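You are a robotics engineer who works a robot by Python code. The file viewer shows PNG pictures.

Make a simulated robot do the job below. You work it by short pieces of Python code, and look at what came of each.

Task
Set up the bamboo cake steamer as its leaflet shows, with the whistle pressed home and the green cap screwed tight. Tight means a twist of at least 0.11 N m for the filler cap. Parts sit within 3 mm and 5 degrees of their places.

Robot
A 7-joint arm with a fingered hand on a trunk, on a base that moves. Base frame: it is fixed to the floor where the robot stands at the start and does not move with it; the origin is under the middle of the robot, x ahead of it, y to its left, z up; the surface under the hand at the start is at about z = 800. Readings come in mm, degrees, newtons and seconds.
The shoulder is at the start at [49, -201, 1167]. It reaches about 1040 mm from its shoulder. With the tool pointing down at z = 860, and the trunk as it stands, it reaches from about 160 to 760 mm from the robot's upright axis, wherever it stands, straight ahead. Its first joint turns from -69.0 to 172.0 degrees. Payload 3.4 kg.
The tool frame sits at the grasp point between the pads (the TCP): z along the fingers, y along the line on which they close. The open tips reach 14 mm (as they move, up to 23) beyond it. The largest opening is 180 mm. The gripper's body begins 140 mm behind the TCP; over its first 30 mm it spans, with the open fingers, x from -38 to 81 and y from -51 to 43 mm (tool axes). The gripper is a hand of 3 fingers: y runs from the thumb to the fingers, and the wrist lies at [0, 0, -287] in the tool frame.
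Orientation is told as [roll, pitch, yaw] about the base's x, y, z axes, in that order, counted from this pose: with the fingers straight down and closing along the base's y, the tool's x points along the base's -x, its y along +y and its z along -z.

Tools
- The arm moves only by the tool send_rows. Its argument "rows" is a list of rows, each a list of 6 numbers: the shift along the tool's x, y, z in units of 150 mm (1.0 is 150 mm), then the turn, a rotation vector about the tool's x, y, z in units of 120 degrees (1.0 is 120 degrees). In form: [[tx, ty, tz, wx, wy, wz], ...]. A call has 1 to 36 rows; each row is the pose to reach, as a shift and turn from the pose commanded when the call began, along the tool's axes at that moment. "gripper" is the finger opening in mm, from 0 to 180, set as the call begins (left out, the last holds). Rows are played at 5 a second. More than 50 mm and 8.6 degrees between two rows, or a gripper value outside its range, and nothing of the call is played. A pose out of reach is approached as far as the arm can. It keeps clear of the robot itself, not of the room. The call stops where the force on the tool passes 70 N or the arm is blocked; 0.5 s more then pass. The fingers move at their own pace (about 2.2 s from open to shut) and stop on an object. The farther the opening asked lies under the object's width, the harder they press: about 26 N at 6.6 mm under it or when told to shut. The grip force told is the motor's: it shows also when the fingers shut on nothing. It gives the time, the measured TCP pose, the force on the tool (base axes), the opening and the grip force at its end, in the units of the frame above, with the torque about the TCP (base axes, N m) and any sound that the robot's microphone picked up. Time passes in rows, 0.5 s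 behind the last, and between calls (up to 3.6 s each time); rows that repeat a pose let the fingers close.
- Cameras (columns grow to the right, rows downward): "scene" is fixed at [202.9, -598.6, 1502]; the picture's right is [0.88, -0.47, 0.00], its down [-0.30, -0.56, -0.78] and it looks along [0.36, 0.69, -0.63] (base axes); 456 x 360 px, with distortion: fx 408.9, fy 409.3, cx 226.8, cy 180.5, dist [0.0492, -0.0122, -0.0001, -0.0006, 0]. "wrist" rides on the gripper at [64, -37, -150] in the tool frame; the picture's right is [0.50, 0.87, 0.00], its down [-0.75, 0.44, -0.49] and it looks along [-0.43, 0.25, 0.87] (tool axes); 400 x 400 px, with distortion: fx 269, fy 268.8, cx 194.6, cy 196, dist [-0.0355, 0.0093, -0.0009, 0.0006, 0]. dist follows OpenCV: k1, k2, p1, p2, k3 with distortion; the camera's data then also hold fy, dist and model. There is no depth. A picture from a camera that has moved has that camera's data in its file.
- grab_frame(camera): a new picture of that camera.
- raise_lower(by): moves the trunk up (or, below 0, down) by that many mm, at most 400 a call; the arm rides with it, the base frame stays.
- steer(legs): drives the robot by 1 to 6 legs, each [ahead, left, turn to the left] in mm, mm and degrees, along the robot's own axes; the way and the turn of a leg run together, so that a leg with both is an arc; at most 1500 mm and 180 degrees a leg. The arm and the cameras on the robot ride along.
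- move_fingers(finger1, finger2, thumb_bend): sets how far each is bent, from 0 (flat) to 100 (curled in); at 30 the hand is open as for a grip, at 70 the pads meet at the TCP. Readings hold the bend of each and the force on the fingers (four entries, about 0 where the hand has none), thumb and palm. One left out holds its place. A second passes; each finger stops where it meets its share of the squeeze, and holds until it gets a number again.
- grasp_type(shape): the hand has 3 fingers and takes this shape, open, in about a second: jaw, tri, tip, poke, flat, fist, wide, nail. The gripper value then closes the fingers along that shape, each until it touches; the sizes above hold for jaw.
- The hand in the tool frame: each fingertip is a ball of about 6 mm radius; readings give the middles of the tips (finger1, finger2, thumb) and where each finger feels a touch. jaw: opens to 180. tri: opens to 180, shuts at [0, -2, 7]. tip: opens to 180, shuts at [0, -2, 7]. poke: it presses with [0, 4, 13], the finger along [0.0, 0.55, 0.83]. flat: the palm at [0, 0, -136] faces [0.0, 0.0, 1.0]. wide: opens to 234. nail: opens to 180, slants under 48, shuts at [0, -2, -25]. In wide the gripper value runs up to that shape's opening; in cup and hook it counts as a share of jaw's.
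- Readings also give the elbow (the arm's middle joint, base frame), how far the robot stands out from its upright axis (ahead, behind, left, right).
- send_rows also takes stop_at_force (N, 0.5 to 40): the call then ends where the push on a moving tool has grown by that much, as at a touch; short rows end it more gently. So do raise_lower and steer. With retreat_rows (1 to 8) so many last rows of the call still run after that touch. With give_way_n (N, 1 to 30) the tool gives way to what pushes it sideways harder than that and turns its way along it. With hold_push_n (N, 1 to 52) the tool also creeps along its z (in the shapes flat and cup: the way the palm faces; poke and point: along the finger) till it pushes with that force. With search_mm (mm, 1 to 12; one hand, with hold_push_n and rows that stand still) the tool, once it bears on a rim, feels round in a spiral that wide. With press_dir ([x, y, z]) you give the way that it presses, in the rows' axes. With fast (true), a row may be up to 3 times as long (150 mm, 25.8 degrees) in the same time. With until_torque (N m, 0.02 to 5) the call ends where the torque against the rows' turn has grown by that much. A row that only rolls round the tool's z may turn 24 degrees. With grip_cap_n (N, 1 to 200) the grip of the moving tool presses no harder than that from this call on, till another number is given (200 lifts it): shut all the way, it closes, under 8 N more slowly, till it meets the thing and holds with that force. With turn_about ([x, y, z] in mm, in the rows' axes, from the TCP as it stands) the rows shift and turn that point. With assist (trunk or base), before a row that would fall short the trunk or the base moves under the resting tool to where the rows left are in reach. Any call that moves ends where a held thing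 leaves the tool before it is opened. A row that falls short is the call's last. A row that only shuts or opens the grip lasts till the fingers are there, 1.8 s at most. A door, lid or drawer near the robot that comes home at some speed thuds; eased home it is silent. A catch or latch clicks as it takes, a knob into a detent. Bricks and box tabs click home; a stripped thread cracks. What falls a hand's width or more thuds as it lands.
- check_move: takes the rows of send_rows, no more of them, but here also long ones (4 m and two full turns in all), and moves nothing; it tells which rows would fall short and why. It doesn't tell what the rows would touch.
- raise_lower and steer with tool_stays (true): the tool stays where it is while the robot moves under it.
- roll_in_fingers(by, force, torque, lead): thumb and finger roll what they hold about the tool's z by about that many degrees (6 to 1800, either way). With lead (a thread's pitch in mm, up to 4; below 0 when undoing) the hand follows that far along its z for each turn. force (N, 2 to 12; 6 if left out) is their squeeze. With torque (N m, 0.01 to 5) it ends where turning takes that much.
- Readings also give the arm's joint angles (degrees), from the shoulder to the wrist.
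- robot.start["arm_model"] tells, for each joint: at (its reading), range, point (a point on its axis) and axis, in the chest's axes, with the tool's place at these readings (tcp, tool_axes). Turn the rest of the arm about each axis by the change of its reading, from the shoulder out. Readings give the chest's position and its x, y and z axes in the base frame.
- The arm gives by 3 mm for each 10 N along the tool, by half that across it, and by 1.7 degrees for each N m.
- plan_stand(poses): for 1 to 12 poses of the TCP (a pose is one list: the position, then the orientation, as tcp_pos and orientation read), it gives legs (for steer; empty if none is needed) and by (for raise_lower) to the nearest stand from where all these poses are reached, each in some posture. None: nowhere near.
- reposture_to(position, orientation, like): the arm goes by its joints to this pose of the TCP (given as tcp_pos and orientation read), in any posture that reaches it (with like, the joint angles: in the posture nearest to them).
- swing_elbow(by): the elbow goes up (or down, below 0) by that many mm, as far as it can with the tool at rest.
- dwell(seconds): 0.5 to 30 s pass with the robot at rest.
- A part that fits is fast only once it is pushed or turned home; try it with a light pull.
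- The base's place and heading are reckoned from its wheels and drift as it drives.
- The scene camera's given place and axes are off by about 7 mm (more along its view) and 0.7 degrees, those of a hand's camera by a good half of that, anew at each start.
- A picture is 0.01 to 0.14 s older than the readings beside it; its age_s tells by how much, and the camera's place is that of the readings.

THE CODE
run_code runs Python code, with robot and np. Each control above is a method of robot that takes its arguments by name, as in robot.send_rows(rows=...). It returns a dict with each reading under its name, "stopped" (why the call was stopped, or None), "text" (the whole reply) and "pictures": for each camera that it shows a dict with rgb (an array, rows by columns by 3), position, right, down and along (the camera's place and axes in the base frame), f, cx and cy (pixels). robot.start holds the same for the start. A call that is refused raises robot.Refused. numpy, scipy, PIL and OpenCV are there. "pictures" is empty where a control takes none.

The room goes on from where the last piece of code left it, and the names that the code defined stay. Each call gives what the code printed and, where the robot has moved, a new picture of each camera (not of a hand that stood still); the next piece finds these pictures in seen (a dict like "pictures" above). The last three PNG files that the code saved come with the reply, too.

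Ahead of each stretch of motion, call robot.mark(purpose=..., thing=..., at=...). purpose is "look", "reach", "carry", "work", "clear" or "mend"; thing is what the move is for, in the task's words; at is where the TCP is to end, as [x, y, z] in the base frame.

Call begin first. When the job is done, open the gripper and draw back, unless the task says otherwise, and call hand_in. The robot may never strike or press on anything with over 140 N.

Request:
begin()

```text
The code runs in /workdir/runs/start0.
clock: 0.0
tcp_pos: [397.0, -198.1, 1142.8]
orientation: [0.0, 0.1, 0.0]
contact_force: [0.2, -0.2, -0.1]
moment: [-0.04, -0.03, -0.03]
finger_gap: 179.9
gripper_force: 0.1
shape: jaw
bend: [30.0, 30.0, 30.0]
finger forces: [0.0, 0.1, 0.0, 0.0, 0.1, 0.0]
fingertips: [[82.4, 47.8, 7.2], [-82.6, 48.1, 7.0], [-0.1, -95.5, 6.7]]
joint angles: [0.3, 146.6, 19.0, 112.8, -34.4, 76.3, 118.6]
elbow: [109.5, -406.8, 1492.2]
trunk travel left (down, up): [-275.0, 267.0]
robot x, y, heading: [-0.1, -0.3, 0.2]
stands out: [489.0, 255.0, 235.0, 493.0]
chest position: [30.1, -4.8, 1168.7]
chest axes: [[0.9952, 0.0004, -0.098], [0.0, 1.0, 0.0041], [0.098, -0.0041, 0.9952]]
at 0 s; pictures: scene, wrist
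```

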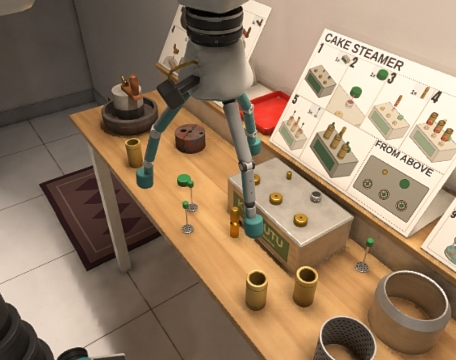

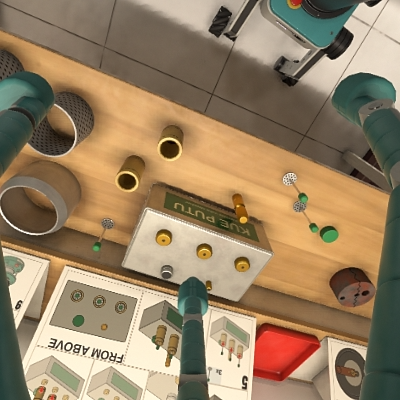

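```python
from PIL import Image
import cv2
print(robot.start.keys())
P=robot.start['pictures']
for k,v in P.items():
    print(k,{a:b for a,b in v.items() if a!='rgb'})
def up(img,box,s,name):
    x0,y0,x1,y1=box
    im=Image.fromarray(img).crop(box).resize(((x1-x0)*s,(y1-y0)*s),Image.LANCZOS); im.save(name)
up(P['scene']['rgb'],(260,20,456,240),5,'a.png')
up(P['scene']['rgb'],(90,60,456,360),3,'b.png')
up(P['wrist']['rgb'],(0,0,400,400),3,'c.png')
print(robot.start['arm_model'])
```

```text
dict_keys(['stopped', 'text', 'clock', 'tcp_pos', 'orientation', 'contact_force', 'moment', 'finger_gap', 'gripper_force', 'shape', 'bend', 'finger forces', 'fingertips', 'joint angles', 'elbow', 'trunk travel left (down, up)', 'robot x, y, heading', 'stands out', 'chest position', 'chest axes', 'pictures', 'arm_model'])
scene {'position': array([ 202.9, -598.6, 1502. ]), 'right': array([ 0.8827, -0.4699,  0.    ]), 'down': array([-0.2963, -0.5565, -0.7762]), 'along': array([ 0.3648,  0.6852, -0.6305]), 'f': 408.9, 'cx': 226.8, 'cy': 180.5, 'fy': 409.3, 'dist': array([ 0.0492, -0.0122, -0.0001, -0.0006,  0.    ]), 'model': 'radial', 'age_s': 0.045}
wrist {'position': array([ 333.1, -236. , 1293.1]), 'right': array([-4.992e-01,  8.665e-01,  5.000e-04]), 'down': array([0.7545, 0.4343, 0.492 ]), 'along': array([ 0.4261,  0.2459, -0.8706]), 'f': 269.0, 'cx': 194.6, 'cy': 196.0, 'fy': 268.8, 'dist': array([-0.0355,  0.0093, -0.0009,  0.0006,  0.    ]), 'model': 'radial', 'age_s': 0.047}
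{'at': [0.3, 146.65, 19.05, 112.79, -34.42, 76.34, 118.57], 'range': [[-66.0, 170.0], [-23.0, 147.0], [-147.0, 147.0], [2.0, 144.0], [-164.0, 164.0], [-115.0, 115.0], [-172.0, 172.0]], 'point': [[17.3, -121.2, 0.9], [17.3, -196.2, 1.2], [16.5, -259.2, 97.9], [45.1, -397.6, 329.4], [155.8, -357.7, 339.1], [335.1, -187.6, 298.5], [340.5, -187.9, 243.8]], 'axis': [[-0.0004, -1.0, 0.0041], [-1.0, 0.0004, -0.0075], [-0.0065, -0.5463, 0.8375], [-0.3299, 0.7918, 0.514], [0.8728, 0.4633, -0.1535], [-0.4754, 0.8782, -0.053], [0.0991, -0.0065, -0.9951]], 'slides': [False, False, False, False, False, False, False], 'tcp': [363.5, -189.4, 12.7], 'tool_axes': [[-0.9951, -0.0001, -0.0991], [0.0006, 1.0, -0.0064], [0.0991, -0.0065, -0.9951]]}
at 0 s; pictures: a.png, b.png, c.png
```

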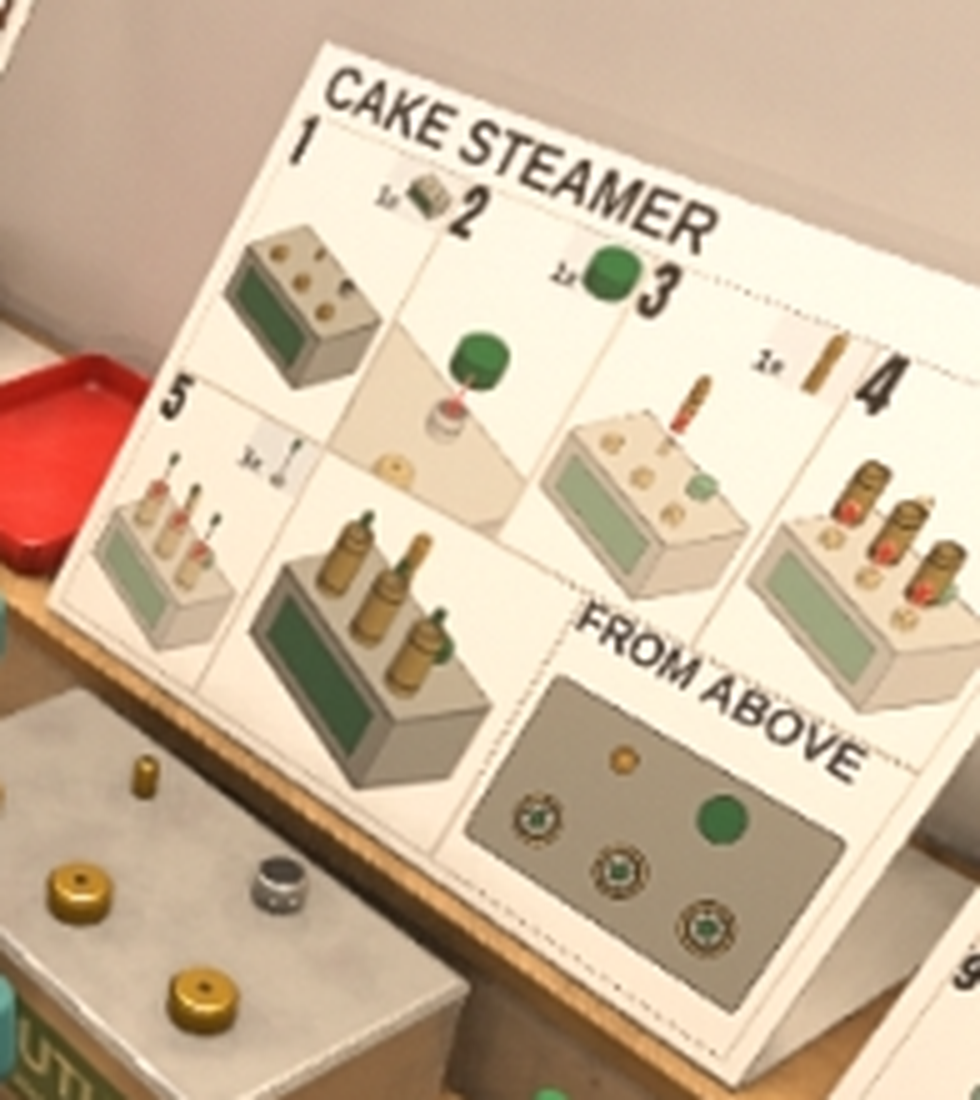

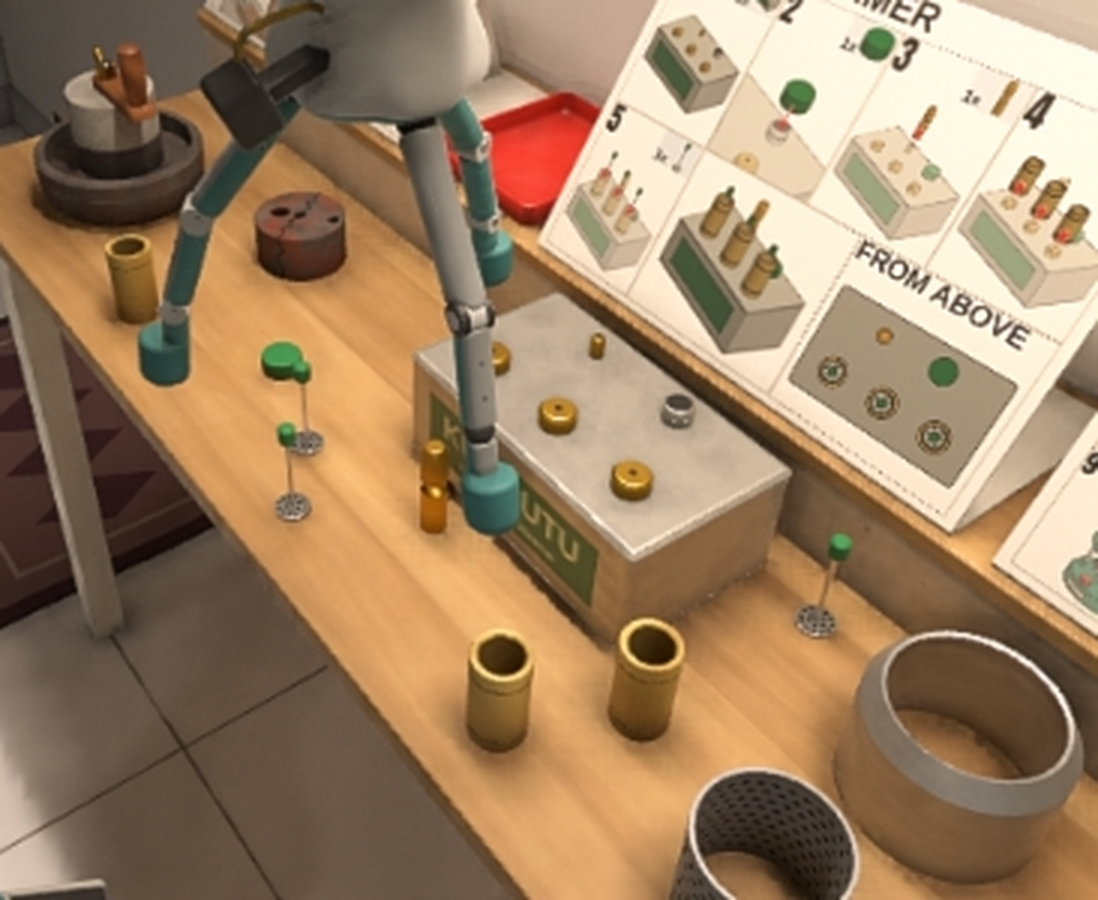

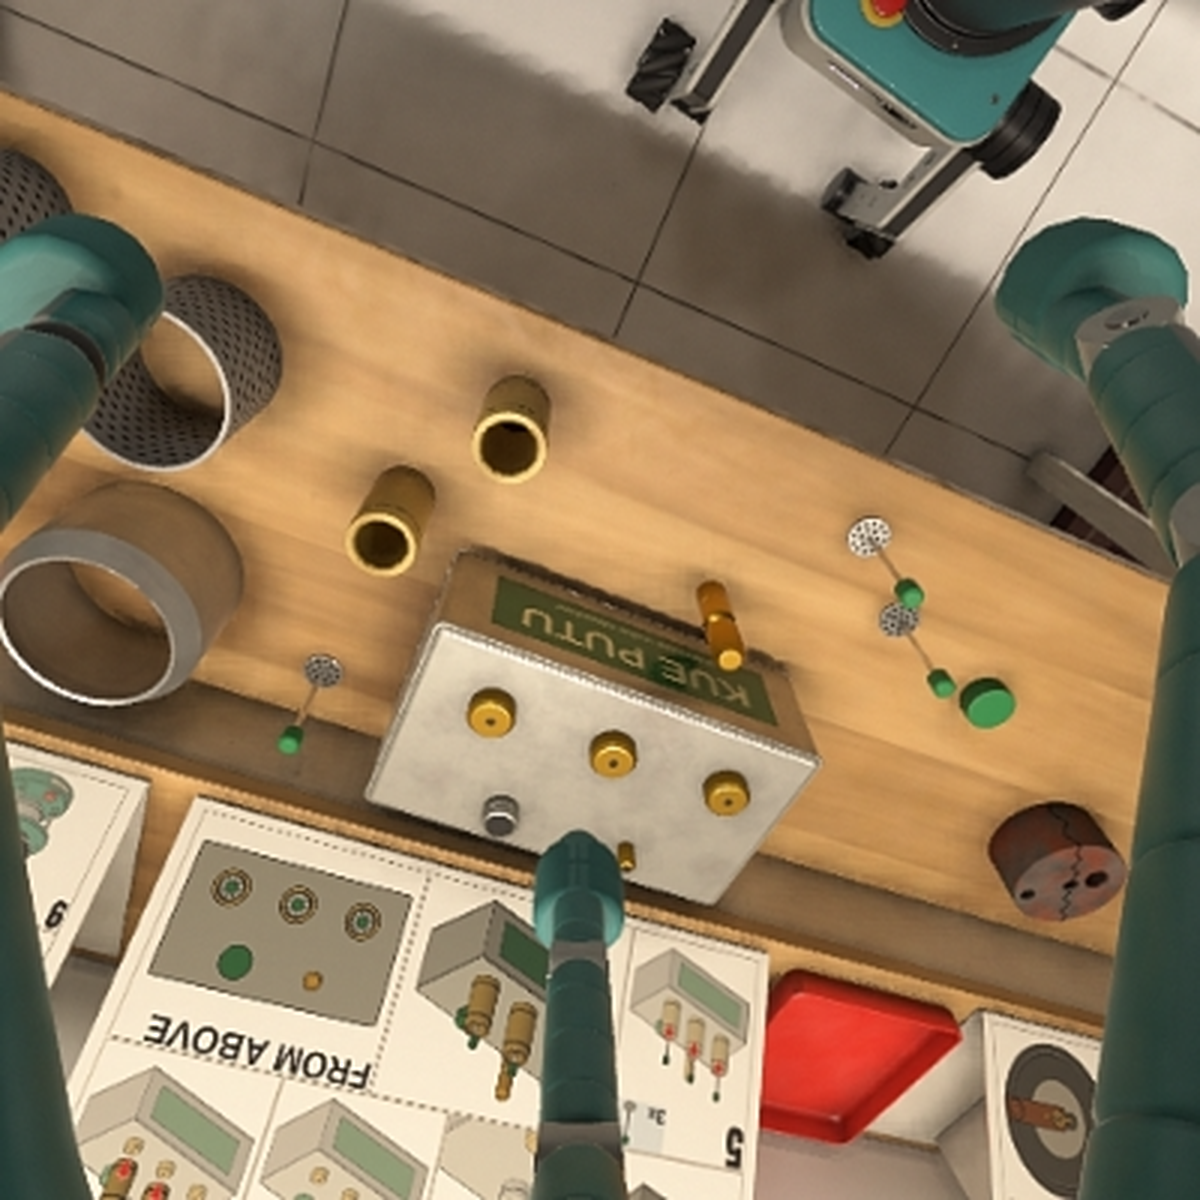

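```python
def grab(cam,n=1):
    ims=[];p=None
    for i in range(n):
        r=robot.grab_frame(camera=cam); p=r['pictures'][cam]; ims.append(p['rgb'].astype(float))
    p=dict(p); p['rgb']=np.clip(np.mean(ims,0)+.5,0,255).astype(np.uint8); return p
S0=grab('scene',8); W0=grab('wrist',8)
def up(img,box,s,name):
    x0,y0,x1,y1=box
    im=Image.fromarray(img).crop(box).resize(((x1-x0)*s,(y1-y0)*s),Image.BICUBIC); im.save(name)
up(S0['rgb'],(340,40,456,160),9,'a.png')
up(S0['rgb'],(265,70,385,190),9,'b.png')
up(W0['rgb'],(20,250,270,400),5,'c.png')
print(robot.grab_frame(camera='scene')['text'])
```

```text
taken
at 0 s; pictures: a.png, b.png, c.png
```

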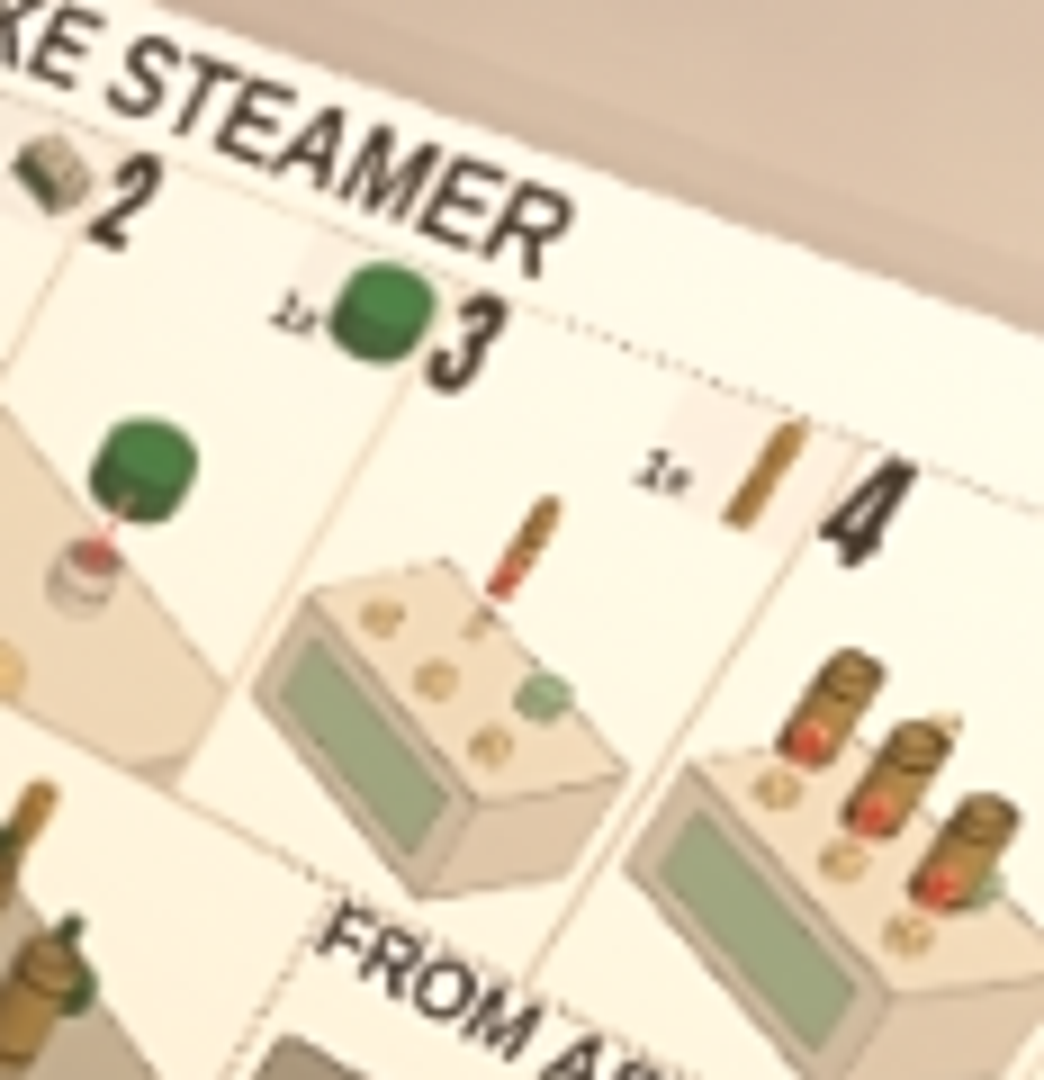

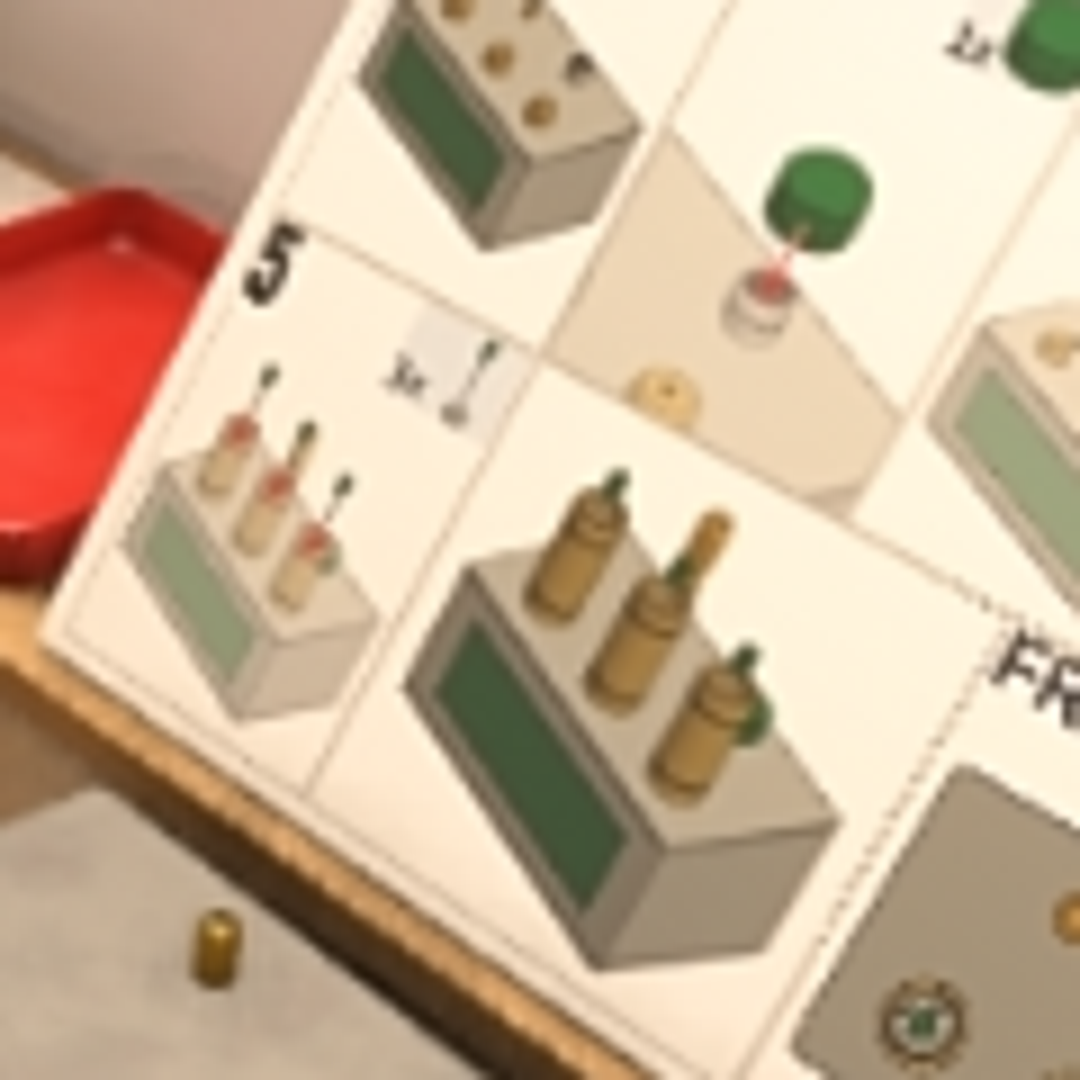

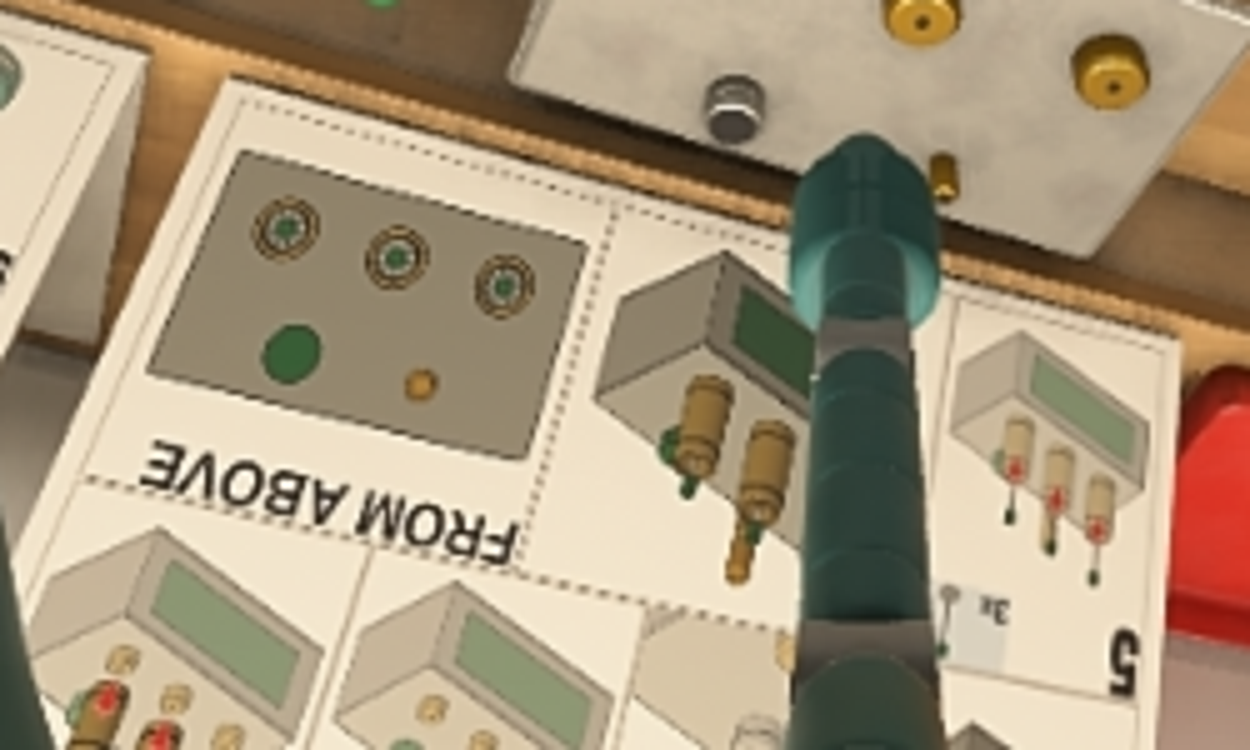

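```python
from scipy.spatial.transform import Rotation as Rot
from scipy.optimize import least_squares
from PIL import ImageDraw
def camR(p):
    R=np.array([p['right'],p['down'],p['along']],float)
    u,s,vt=np.linalg.svd(R); return u@vt
def K(p): return np.array([[p['f'],0,p['cx']],[0,p.get('fy',p['f']),p['cy']],[0,0,1.]])
def ray(p,uv):
    n=cv2.undistortPoints(np.array([[uv]],float),K(p),np.array(p['dist'],float))[0,0]
    d=camR(p).T@np.array([n[0],n[1],1.]); return np.array(p['position'],float),d/np.linalg.norm(d)
def proj(p,X):
    X=np.atleast_2d(np.array(X,float)); Xc=(X-np.array(p['position']))@camR(p).T
    uv,_=cv2.projectPoints(Xc,np.zeros(3),np.zeros(3),K(p),np.array(p['dist'],float)); return uv[:,0,:]
def onz(p,uv,z):
    o,d=ray(p,uv); return o+d*(z-o[2])/d[2]
def tri(*obs):
    A=np.zeros((3,3));b=np.zeros(3);rs=[]
    for p,uv in obs:
        o,d=ray(p,uv); M=np.eye(3)-np.outer(d,d); A+=M;b+=M@o; rs.append((o,M))
    X=np.linalg.solve(A,b); return X,[round(float(np.linalg.norm(M@(X-o))),1) for o,M in rs]
def zoom(p,box,s,name=None,pts=None,curves=None,step=10):
    img=p['rgb'] if isinstance(p,dict) else p
    x0,y0,x1,y1=[int(v) for v in box]
    im=Image.fromarray(img).crop((x0,y0,x1,y1)).resize(((x1-x0)*s,(y1-y0)*s),Image.BICUBIC)
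    d=ImageDraw.Draw(im)
    f=lambda u,v:((u-x0+.5)*s,(v-y0+.5)*s)
    for x in range((x0//step+1)*step,x1,step):
        X=f(x,0)[0]; d.line([(X,0),(X,8)],fill=(0,0,255)); d.text((X+2,8),str(x),fill=(0,0,255))
    for y in range((y0//step+1)*step,y1,step):
        Y=f(0,y)[1]; d.line([(0,Y),(8,Y)],fill=(0,0,255)); d.text((10,Y-5),str(y),fill=(0,0,255))
    if pts is not None:
        for u,v in pts:
            X,Y=f(u,v); d.line([(X-4,Y),(X+4,Y)],fill=(255,0,0)); d.line([(X,Y-4),(X,Y+4)],fill=(255,0,0))
    if curves is not None:
        for c in curves:
            d.line([f(u,v) for u,v in c],fill=(255,0,255))
    if name: im.save(name)
    return im
def z2p(box,s,X,Y): return (X/s-.5+box[0],Y/s-.5+box[1])
np.set_printoptions(precision=1,suppress=True)
zoom(S0,(220,150,390,320),7,'a.png'); zoom(S0,(110,120,250,250),8,'b.png'); zoom(W0,(80,115,350,310),5,'c.png')
```

```text
at 0 s; pictures: a.png, b.png, c.png
```

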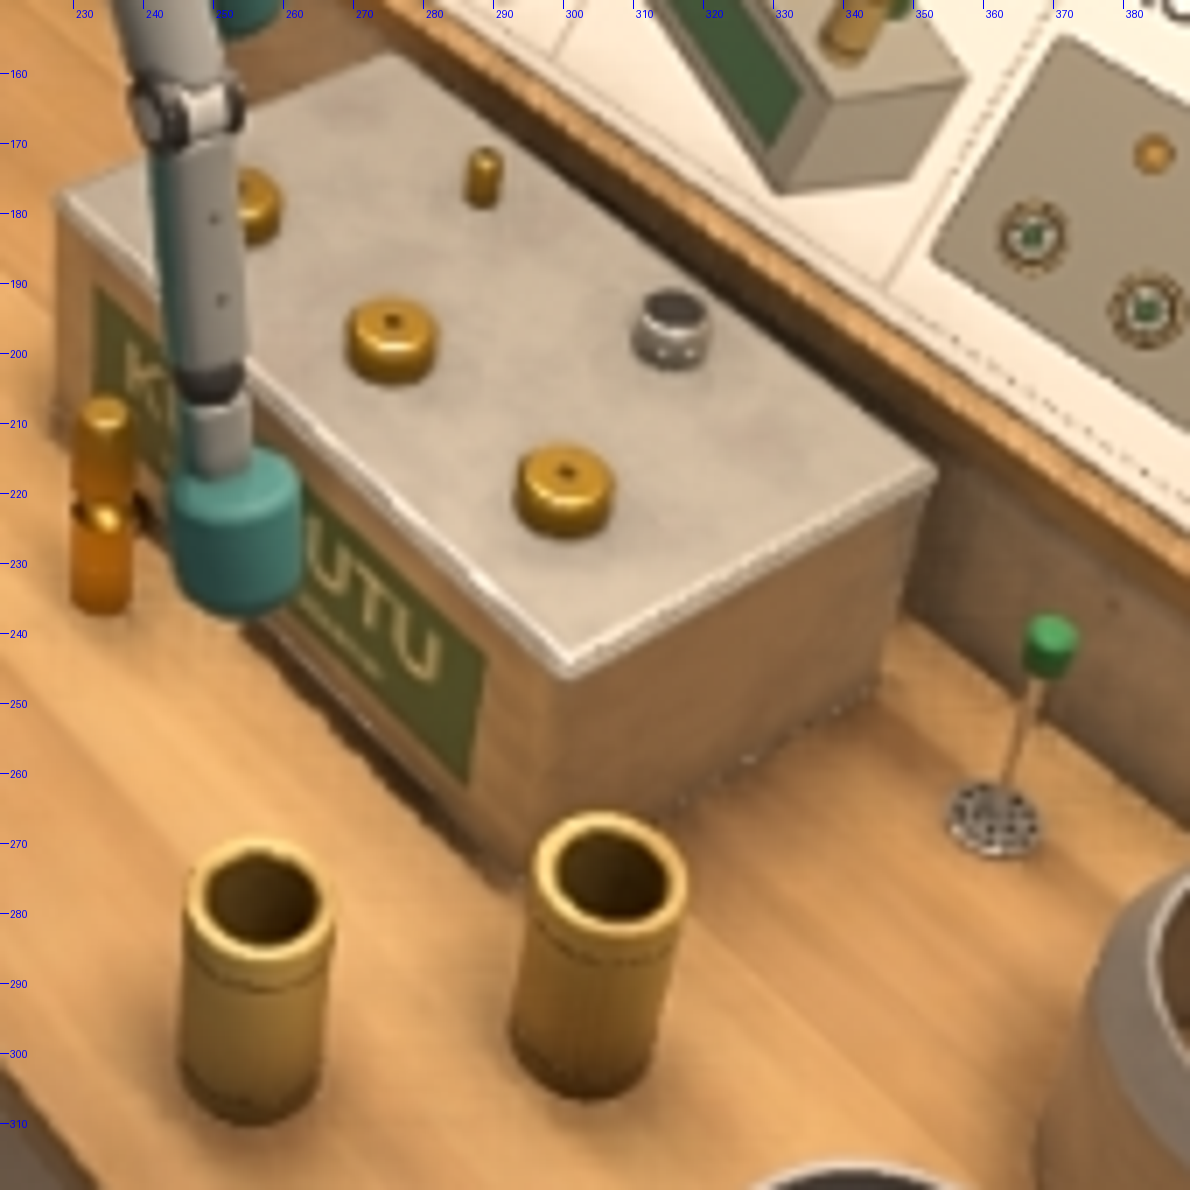

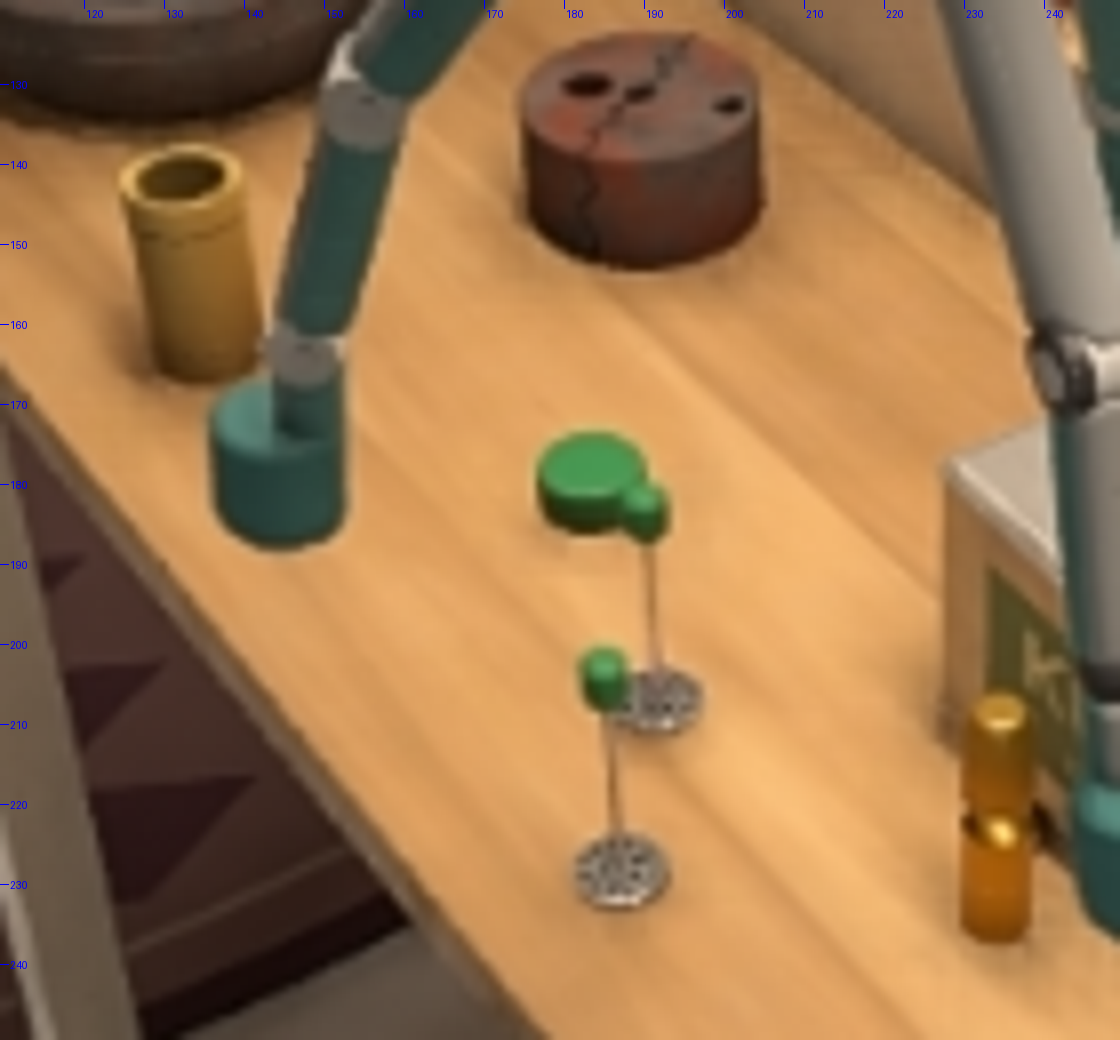

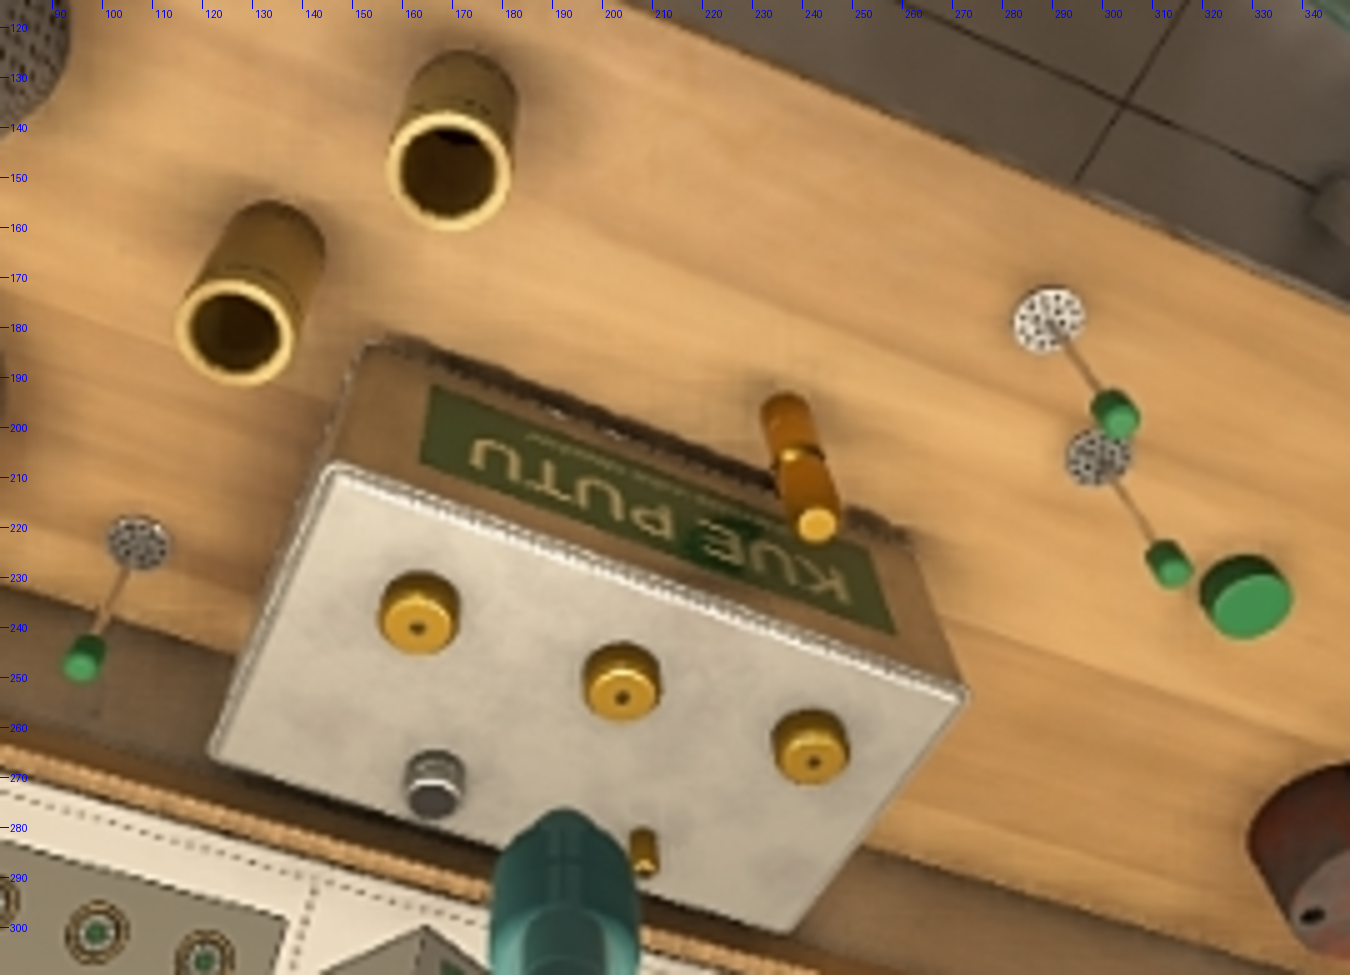

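```python
A=lambda X,Y:z2p((220,150),7,X,Y); B=lambda X,Y:z2p((110,120),8,X,Y); C=lambda X,Y:z2p((80,115),5,X,Y)
F0={
'nozR':(A(567,472),C(418,628)),
'nozM':(A(393,321),C(622,697)),
'nozL':(A(242,187),C(814,762)),
'neck':(A(675,309),C(433,798)),
'spig':(A(486,157),C(645,867)),
'tubeA':(A(261,899),C(450,170)),
'tubeB':(A(610,874),C(236,332)),
'whis':(A(106,409),C(817,525)),
'k1':(A(1052,634),C(81,667)),
'd1':(A(994,820),C(138,543)),
'k2':(B(604,661),C(1121,421)),
'd2':(B(620,872),C(1049,319)),
'k3':(B(644,498),C(1173,572)),
'd3':(B(657,701),C(1098,457)),
'cap':(B(592,467),C(1250,603)),
'cFR':(A(568,668),C(332,467)),
'cFL':(A(57,198),C(967,695)),
'cBR':(A(936,470),C(209,755)),
'cBL':(A(392,52),C(790,934)),
}
X0={}
for k,(a,b) in F0.items():
    X,e=tri((S0,a),(W0,b)); X0[k]=X; print(k,X,e)
print(onz(S0,B(182,177),X0['tubeA'][2]))
```

```text
nozR [ 624.9 -132.3  911.6] [1.8, 1.8]
nozM [616.1 -52.4 912.2] [1.5, 1.5]
nozL [611.   31.1 908.5] [1.0, 1.0]
neck [695.8 -90.4 914. ] [1.4, 1.4]
spig [687.3   0.7 914.6] [1.2, 1.2]
tubeA [ 481.6 -197.1  871.4] [0.8, 0.8]
tubeB [ 569.6 -234.9  873.2] [1.6, 1.6]
whis [532.9 -17.  880.8] [0.6, 0.6]
k1 [ 727.3 -231.4  886.4] [2.5, 2.5]
d1 [ 726.8 -232.2  804. ] [2.3, 2.3]
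k2 [442.   50.2 882.9] [0.3, 0.3]
d2 [442.4  52.  796.7] [0.7, 0.7]
k3 [483.4 114.9 879.7] [0.8, 0.8]
d3 [481.7 111.  800.9] [1.2, 1.2]
cap [503.1 211.7 815.6] [0.3, 0.3]
cFR [ 588.  -185.7  897.4] [1.3, 1.3]
cFL [566.4  77.9 887.6] [1.2, 1.2]
cBR [ 733.5 -172.2  898.2] [2.4, 2.4]
cBL [712.6  92.5 891.6] [1.9, 1.9]
[417.3 359.3 871.4]
at 0 s; pictures: none, as the robot has not moved
```

```python
R0=np.diag([-1.,1,-1])
def ori2R(o): return Rot.from_euler('xyz',o,degrees=True).as_matrix()@R0
def R2ori(R): return Rot.from_matrix(R@R0.T).as_euler('xyz',degrees=True)
st=robot.start
Rt=ori2R(st['orientation']); pt=np.array(st['tcp_pos'])
tips=np.array(st['fingertips'])@Rt.T+pt
print(tips)
zoom(S0,(120,0,290,250),4,'a.png',pts=proj(S0,tips))
zoom(W0,(0,0,400,400),3,'b.png',pts=proj(W0,tips),step=20)
print('cam in tool',Rt.T@(W0['position']-pt), (camR(W0)@Rt).round(3).tolist())
print(st['text'])
```

```text
[[ 314.6 -150.3 1135.7]
 [ 479.6 -150.  1135.7]
 [ 397.1 -293.6 1136.1]]
cam in tool [  64.2  -37.9 -150.2] [[0.499, 0.867, 0.0], [-0.754, 0.434, -0.493], [-0.428, 0.246, 0.87]]
clock: 0.0
tcp_pos: [397.0, -198.1, 1142.8]
orientation: [0.0, 0.1, 0.0]
contact_force: [0.2, -0.2, -0.1]
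moment: [-0.04, -0.03, -0.03]
finger_gap: 179.9
gripper_force: 0.1
shape: jaw
bend: [30.0, 30.0, 30.0]
finger forces: [0.0, 0.1, 0.0, 0.0, 0.1, 0.0]
fingertips: [[82.4, 47.8, 7.2], [-82.6, 48.1, 7.0], [-0.1, -95.5, 6.7]]
joint angles: [0.3, 146.6, 19.0, 112.8, -34.4, 76.3, 118.6]
elbow: [109.5, -406.8, 1492.2]
trunk travel left (down, up): [-275.0, 267.0]
robot x, y, heading: [-0.1, -0.3, 0.2]
stands out: [489.0, 255.0, 235.0, 493.0]
chest position: [30.1, -4.8, 1168.7]
chest axes: [[0.9952, 0.0004, -0.098], [0.0, 1.0, 0.0041], [0.098, -0.0041, 0.9952]]
at 0 s; pictures: a.png, b.png
```

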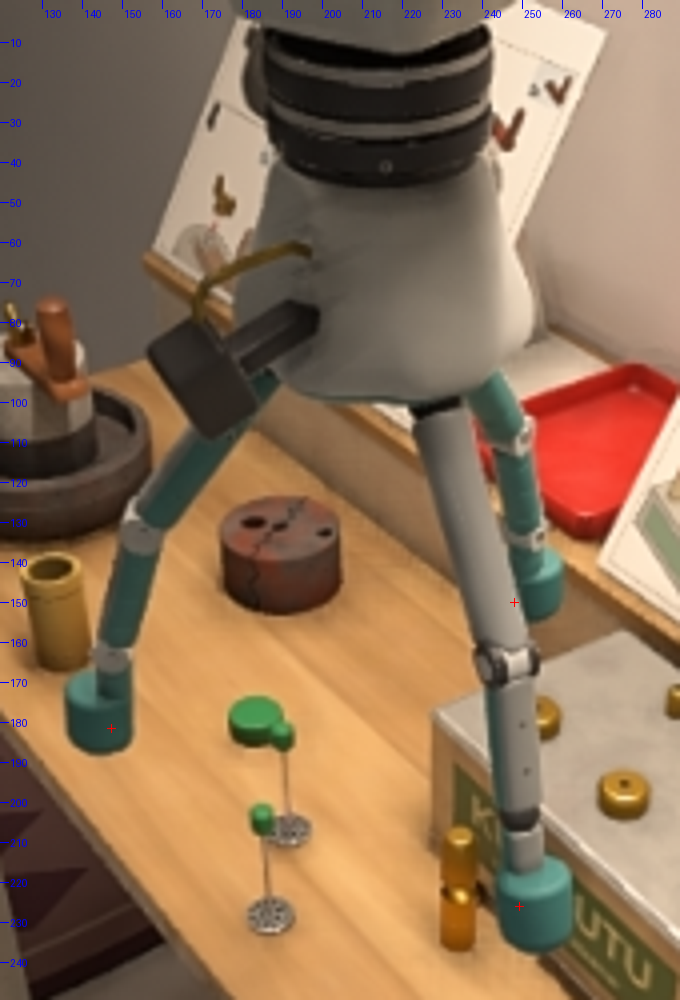

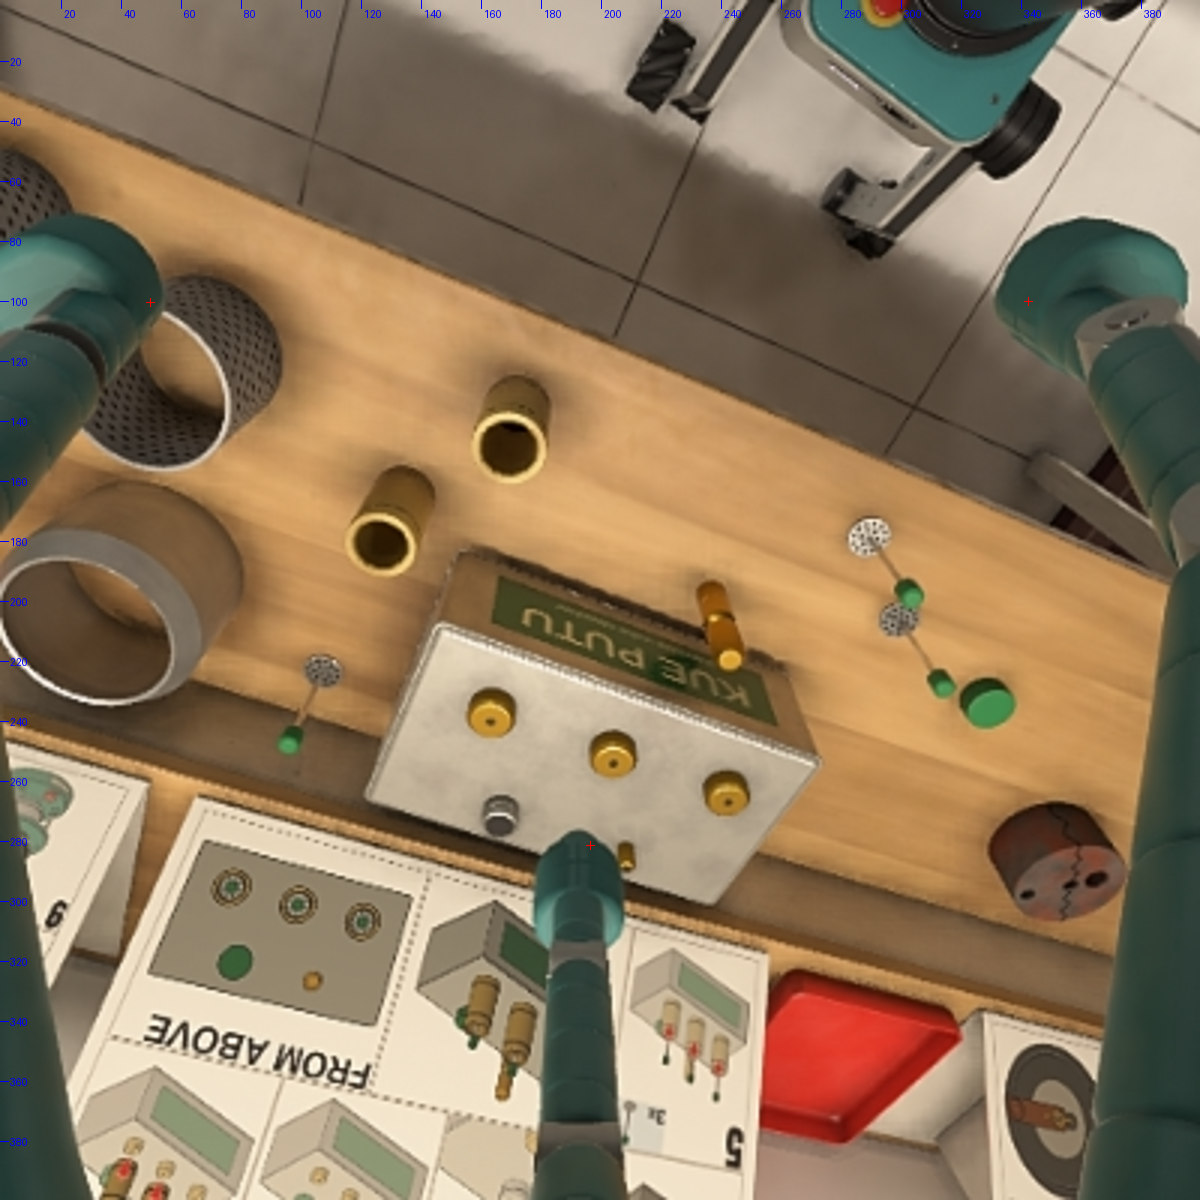

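```python
print('leaf BL',tri((S0,(269.5,140)),(W0,(255.5,317.1))))
print('leaf BR',tri((S0,(407.1,237.1)),(W0,(65.1,265.1))))
print('above panel TL',tri((S0,z2p((260,20),5,563,675)),(W0,z2p((20,250),5,524,460))))
print('above panel TR',tri((S0,z2p((260,20),5,846,840)),(W0,z2p((20,250),5,147,373))))
print('above panel BR',tri((S0,z2p((260,20),5,735,1015)),(W0,z2p((20,250),5,242,150))))
cur={'p':np.array(st['tcp_pos']),'R':ori2R(st['orientation']),'yaw':0.0}
last=st
def yawR(y,tilt=None):
    R=Rot.from_euler('z',y,degrees=True).as_matrix()@R0
    return R if tilt is None else Rot.from_rotvec(np.radians(tilt)).as_matrix()@R
def mkrows(poses,p0=None,Rs=None):
    p0=cur['p'] if p0 is None else p0; Rs=cur['R'] if Rs is None else Rs
    rows=[];prev=np.zeros(3)
    for p,R in poses:
        t=Rs.T@(np.array(p)-p0)/150
        w=Rot.from_matrix(Rs.T@R).as_rotvec(); a=np.linalg.norm(w)
        if a>1e-6:
            c=[w+w/a*2*np.pi*k for k in(-1,0,1)]; w=min(c,key=lambda v:np.linalg.norm(v-prev))
        prev=w
        rows.append([float(v) for v in np.r_[t,np.degrees(w)/120]])
    return rows
def lin(wps,p0=None,y0=None,n=6):
    p=cur['p'] if p0 is None else np.array(p0,float); y=cur['yaw'] if y0 is None else y0; out=[]
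    for q,yy in wps:
        q=np.array(q,float)
        for s in np.linspace(0,1,n+1)[1:]: out.append((p+(q-p)*s,yawR(y+(yy-y)*s)))
        p,y=q,yy
    return out
for y1,y2 in [(90,200),(120,240),(135,270)]:
    r=robot.check_move(rows=mkrows(lin([((503,212,900),y1),((503,212,820),y1),((560,120,1000),(y1+y2)/2),((696,-90,980),y2),((696,-90,925),y2),((696,-90,920),y2-300)],n=6)))
    print(y1,y2,r['text'])
```

```text
leaf BL (array([734. , 156.4, 897.3]), [0.2, 0.2])
leaf BR (array([ 782.8, -269.4,  903.8]), [2.6, 2.6])
above panel TL (array([ 815.8, -110.2,  992.4]), [2.4, 2.4])
above panel TR (array([ 826.8, -246.7,  997.9]), [2.8, 2.8])
above panel BR (array([ 791.3, -252.3,  925.5]), [2.9, 2.9])
90 200 would fall short: row 3, 4, 5, 6, 7, 8, 9, 10, 11, 12, 13, 14, 15, 16, 17, 18, 19, 20, 21, 22, 23, 24, 25, 26, 27, 28, 29, 30, 31, 32, 33, 34, 35, 36 (row 3: joint 2 at its end (1 is at the shoulder); short by 54.0 mm and 11.0 degrees; another posture of the arm reaches the last pose; with assist the robot looks for a place from which the rows are in reach)
fingertips at the last pose, as now bent (base frame): [[757.0, -16.0, 915.0], [728.0, -179.0, 914.0], [601.0, -73.0, 914.0]]
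120 240 would fall short: row 3, 4, 5, 6, 7, 8, 9, 10, 11, 12, 13, 14, 15, 16, 17, 18, 19, 20, 21, 22, 23, 24, 25, 26, 27, 28, 29, 30, 31, 32, 33, 34, 35, 36 (row 3: joint 2 at its end (1 is at the shoulder); short by 54.0 mm and 14.0 degrees; another posture of the arm reaches the last pose; with assist the robot looks for a place from which the rows are in reach)
fingertips at the last pose, as now bent (base frame): [[695.0, 7.0, 914.0], [778.0, -137.0, 915.0], [612.0, -137.0, 914.0]]
135 270 would fall short: row 3, 4, 5, 6, 7, 8, 9, 10, 11, 12, 13, 14, 15, 16, 17, 18, 19, 20, 21, 22, 23, 24, 25, 26, 27, 28, 29, 30, 31, 32, 33, 34, 35, 36 (row 3: joint 2 at its end (1 is at the shoulder); short by 54.0 mm and 15.0 degrees; another posture of the arm reaches the last pose; with assist the robot looks for a place from which the rows are in reach)
fingertips at the last pose, as now bent (base frame): [[647.0, -6.0, 914.0], [791.0, -89.0, 915.0], [647.0, -173.0, 914.0]]
at 0 s; pictures: scene, wrist
```

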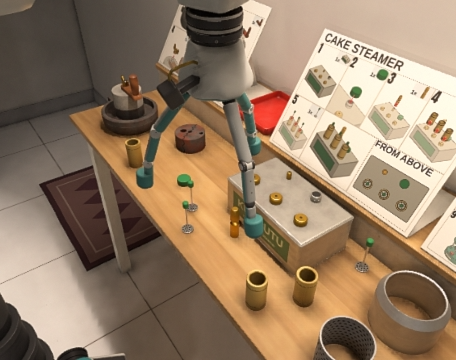

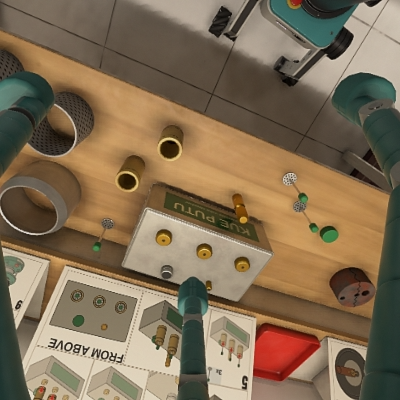

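```python
AM=st['arm_model']
q0=np.array(AM['at']);QR=np.array(AM['range']);JP=np.array(AM['point']);JA=np.array(AM['axis']);JA/=np.linalg.norm(JA,axis=1)[:,None]
def fk(q,ch=None,full=False):
    ch=last if ch is None else ch
    Cp=np.array(ch['chest position']);CR=np.array(ch['chest axes']).T
    R=np.eye(3);t=np.zeros(3);pts=[]
    for i in range(7):
        pts.append(Cp+CR@(R@JP[i]+t))
        Ri=Rot.from_rotvec(JA[i]*np.radians(q[i]-q0[i])).as_matrix()
        t=t+R@(JP[i]-Ri@JP[i]); R=R@Ri
    p=Cp+CR@(R@np.array(AM['tcp'])+t); Rt=CR@R@np.array(AM['tool_axes']).T
    return (p,Rt,pts) if full else (p,Rt)
print(fk(q0,full=True))
def ik(p,R,qi,fix=None):
    def f(q):
        a,b=fk(q); r=np.r_[a-p,np.degrees(Rot.from_matrix(R.T@b).as_rotvec())*3,(q-qi)*0.002]
        if fix is not None: r=np.r_[r,(q[fix[0]]-fix[1])*1.0]
        return r
    s=least_squares(f,qi); return s.x,np.linalg.norm(s.fun[:6])
T={'cap':(503,212,820),'neck':(696,-90,925),'whis':(533,-17,880),'spigHi':(687,1,1010),'tA':(482,-197,865),'tC':(417,359,865),'nozLhi':(611,31,1090),'k1':(727,-231,890),'k2':(442,50,890)}
for k,p in T.items():
    print(k); qi=q0.copy()
    qi,e=ik(np.array(p),yawR(0),qi)
    for j2 in (150,135,120,105,90,75,60,45,30,15,0):
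        q,e=ik(np.array(p),yawR(0),qi,(1,j2))
        if e<2: qi=q; print('   ',q,'elbow',fk(q,full=True)[2][3], 'OK' if np.all((q>QR[:,0])&(q<QR[:,1])) else '')
```

```text
(array([ 393.1, -194.1, 1144.9]), array([[-1., -0.,  0.],
       [-0.,  1., -0.],
       [-0., -0., -1.]]), [array([  47.4, -126. , 1167.4]), array([  47.4, -201. , 1167.4]), array([  56.1, -264.4, 1263.5]), array([ 107.3, -403.7, 1490.5]), array([ 218.4, -363.8, 1489.4]), array([ 392.8, -193.5, 1432.2]), array([ 392.9, -193.6, 1377.2])])
cap
neck
whis
    [-84.5 152.4  90.   90.9 -90.   89.8 153.2] elbow [ 403.2 -350.8 1167.3] 
spigHi
tA
    [-37.1 150.   17.3 110.1 -53.1  43.7 126.8] elbow [ 298.7 -385.1 1395.5] 
    [-49.8 135.   40.6 108.3 -72.3  61.9 138.3] elbow [ 297.2 -458.2 1310.6] OK
    [-86.5 124.3  90.3 108.  -91.5  88.7 142.3] elbow [ 290.4 -500.9 1159. ] 
tC
nozLhi
k1
    [-82.  150.   85.6  46.7 -86.3  89.2 106.6] elbow [ 396.5 -365.4 1180.1] 
k2
at 0 s; pictures: none, as the robot has not moved
```

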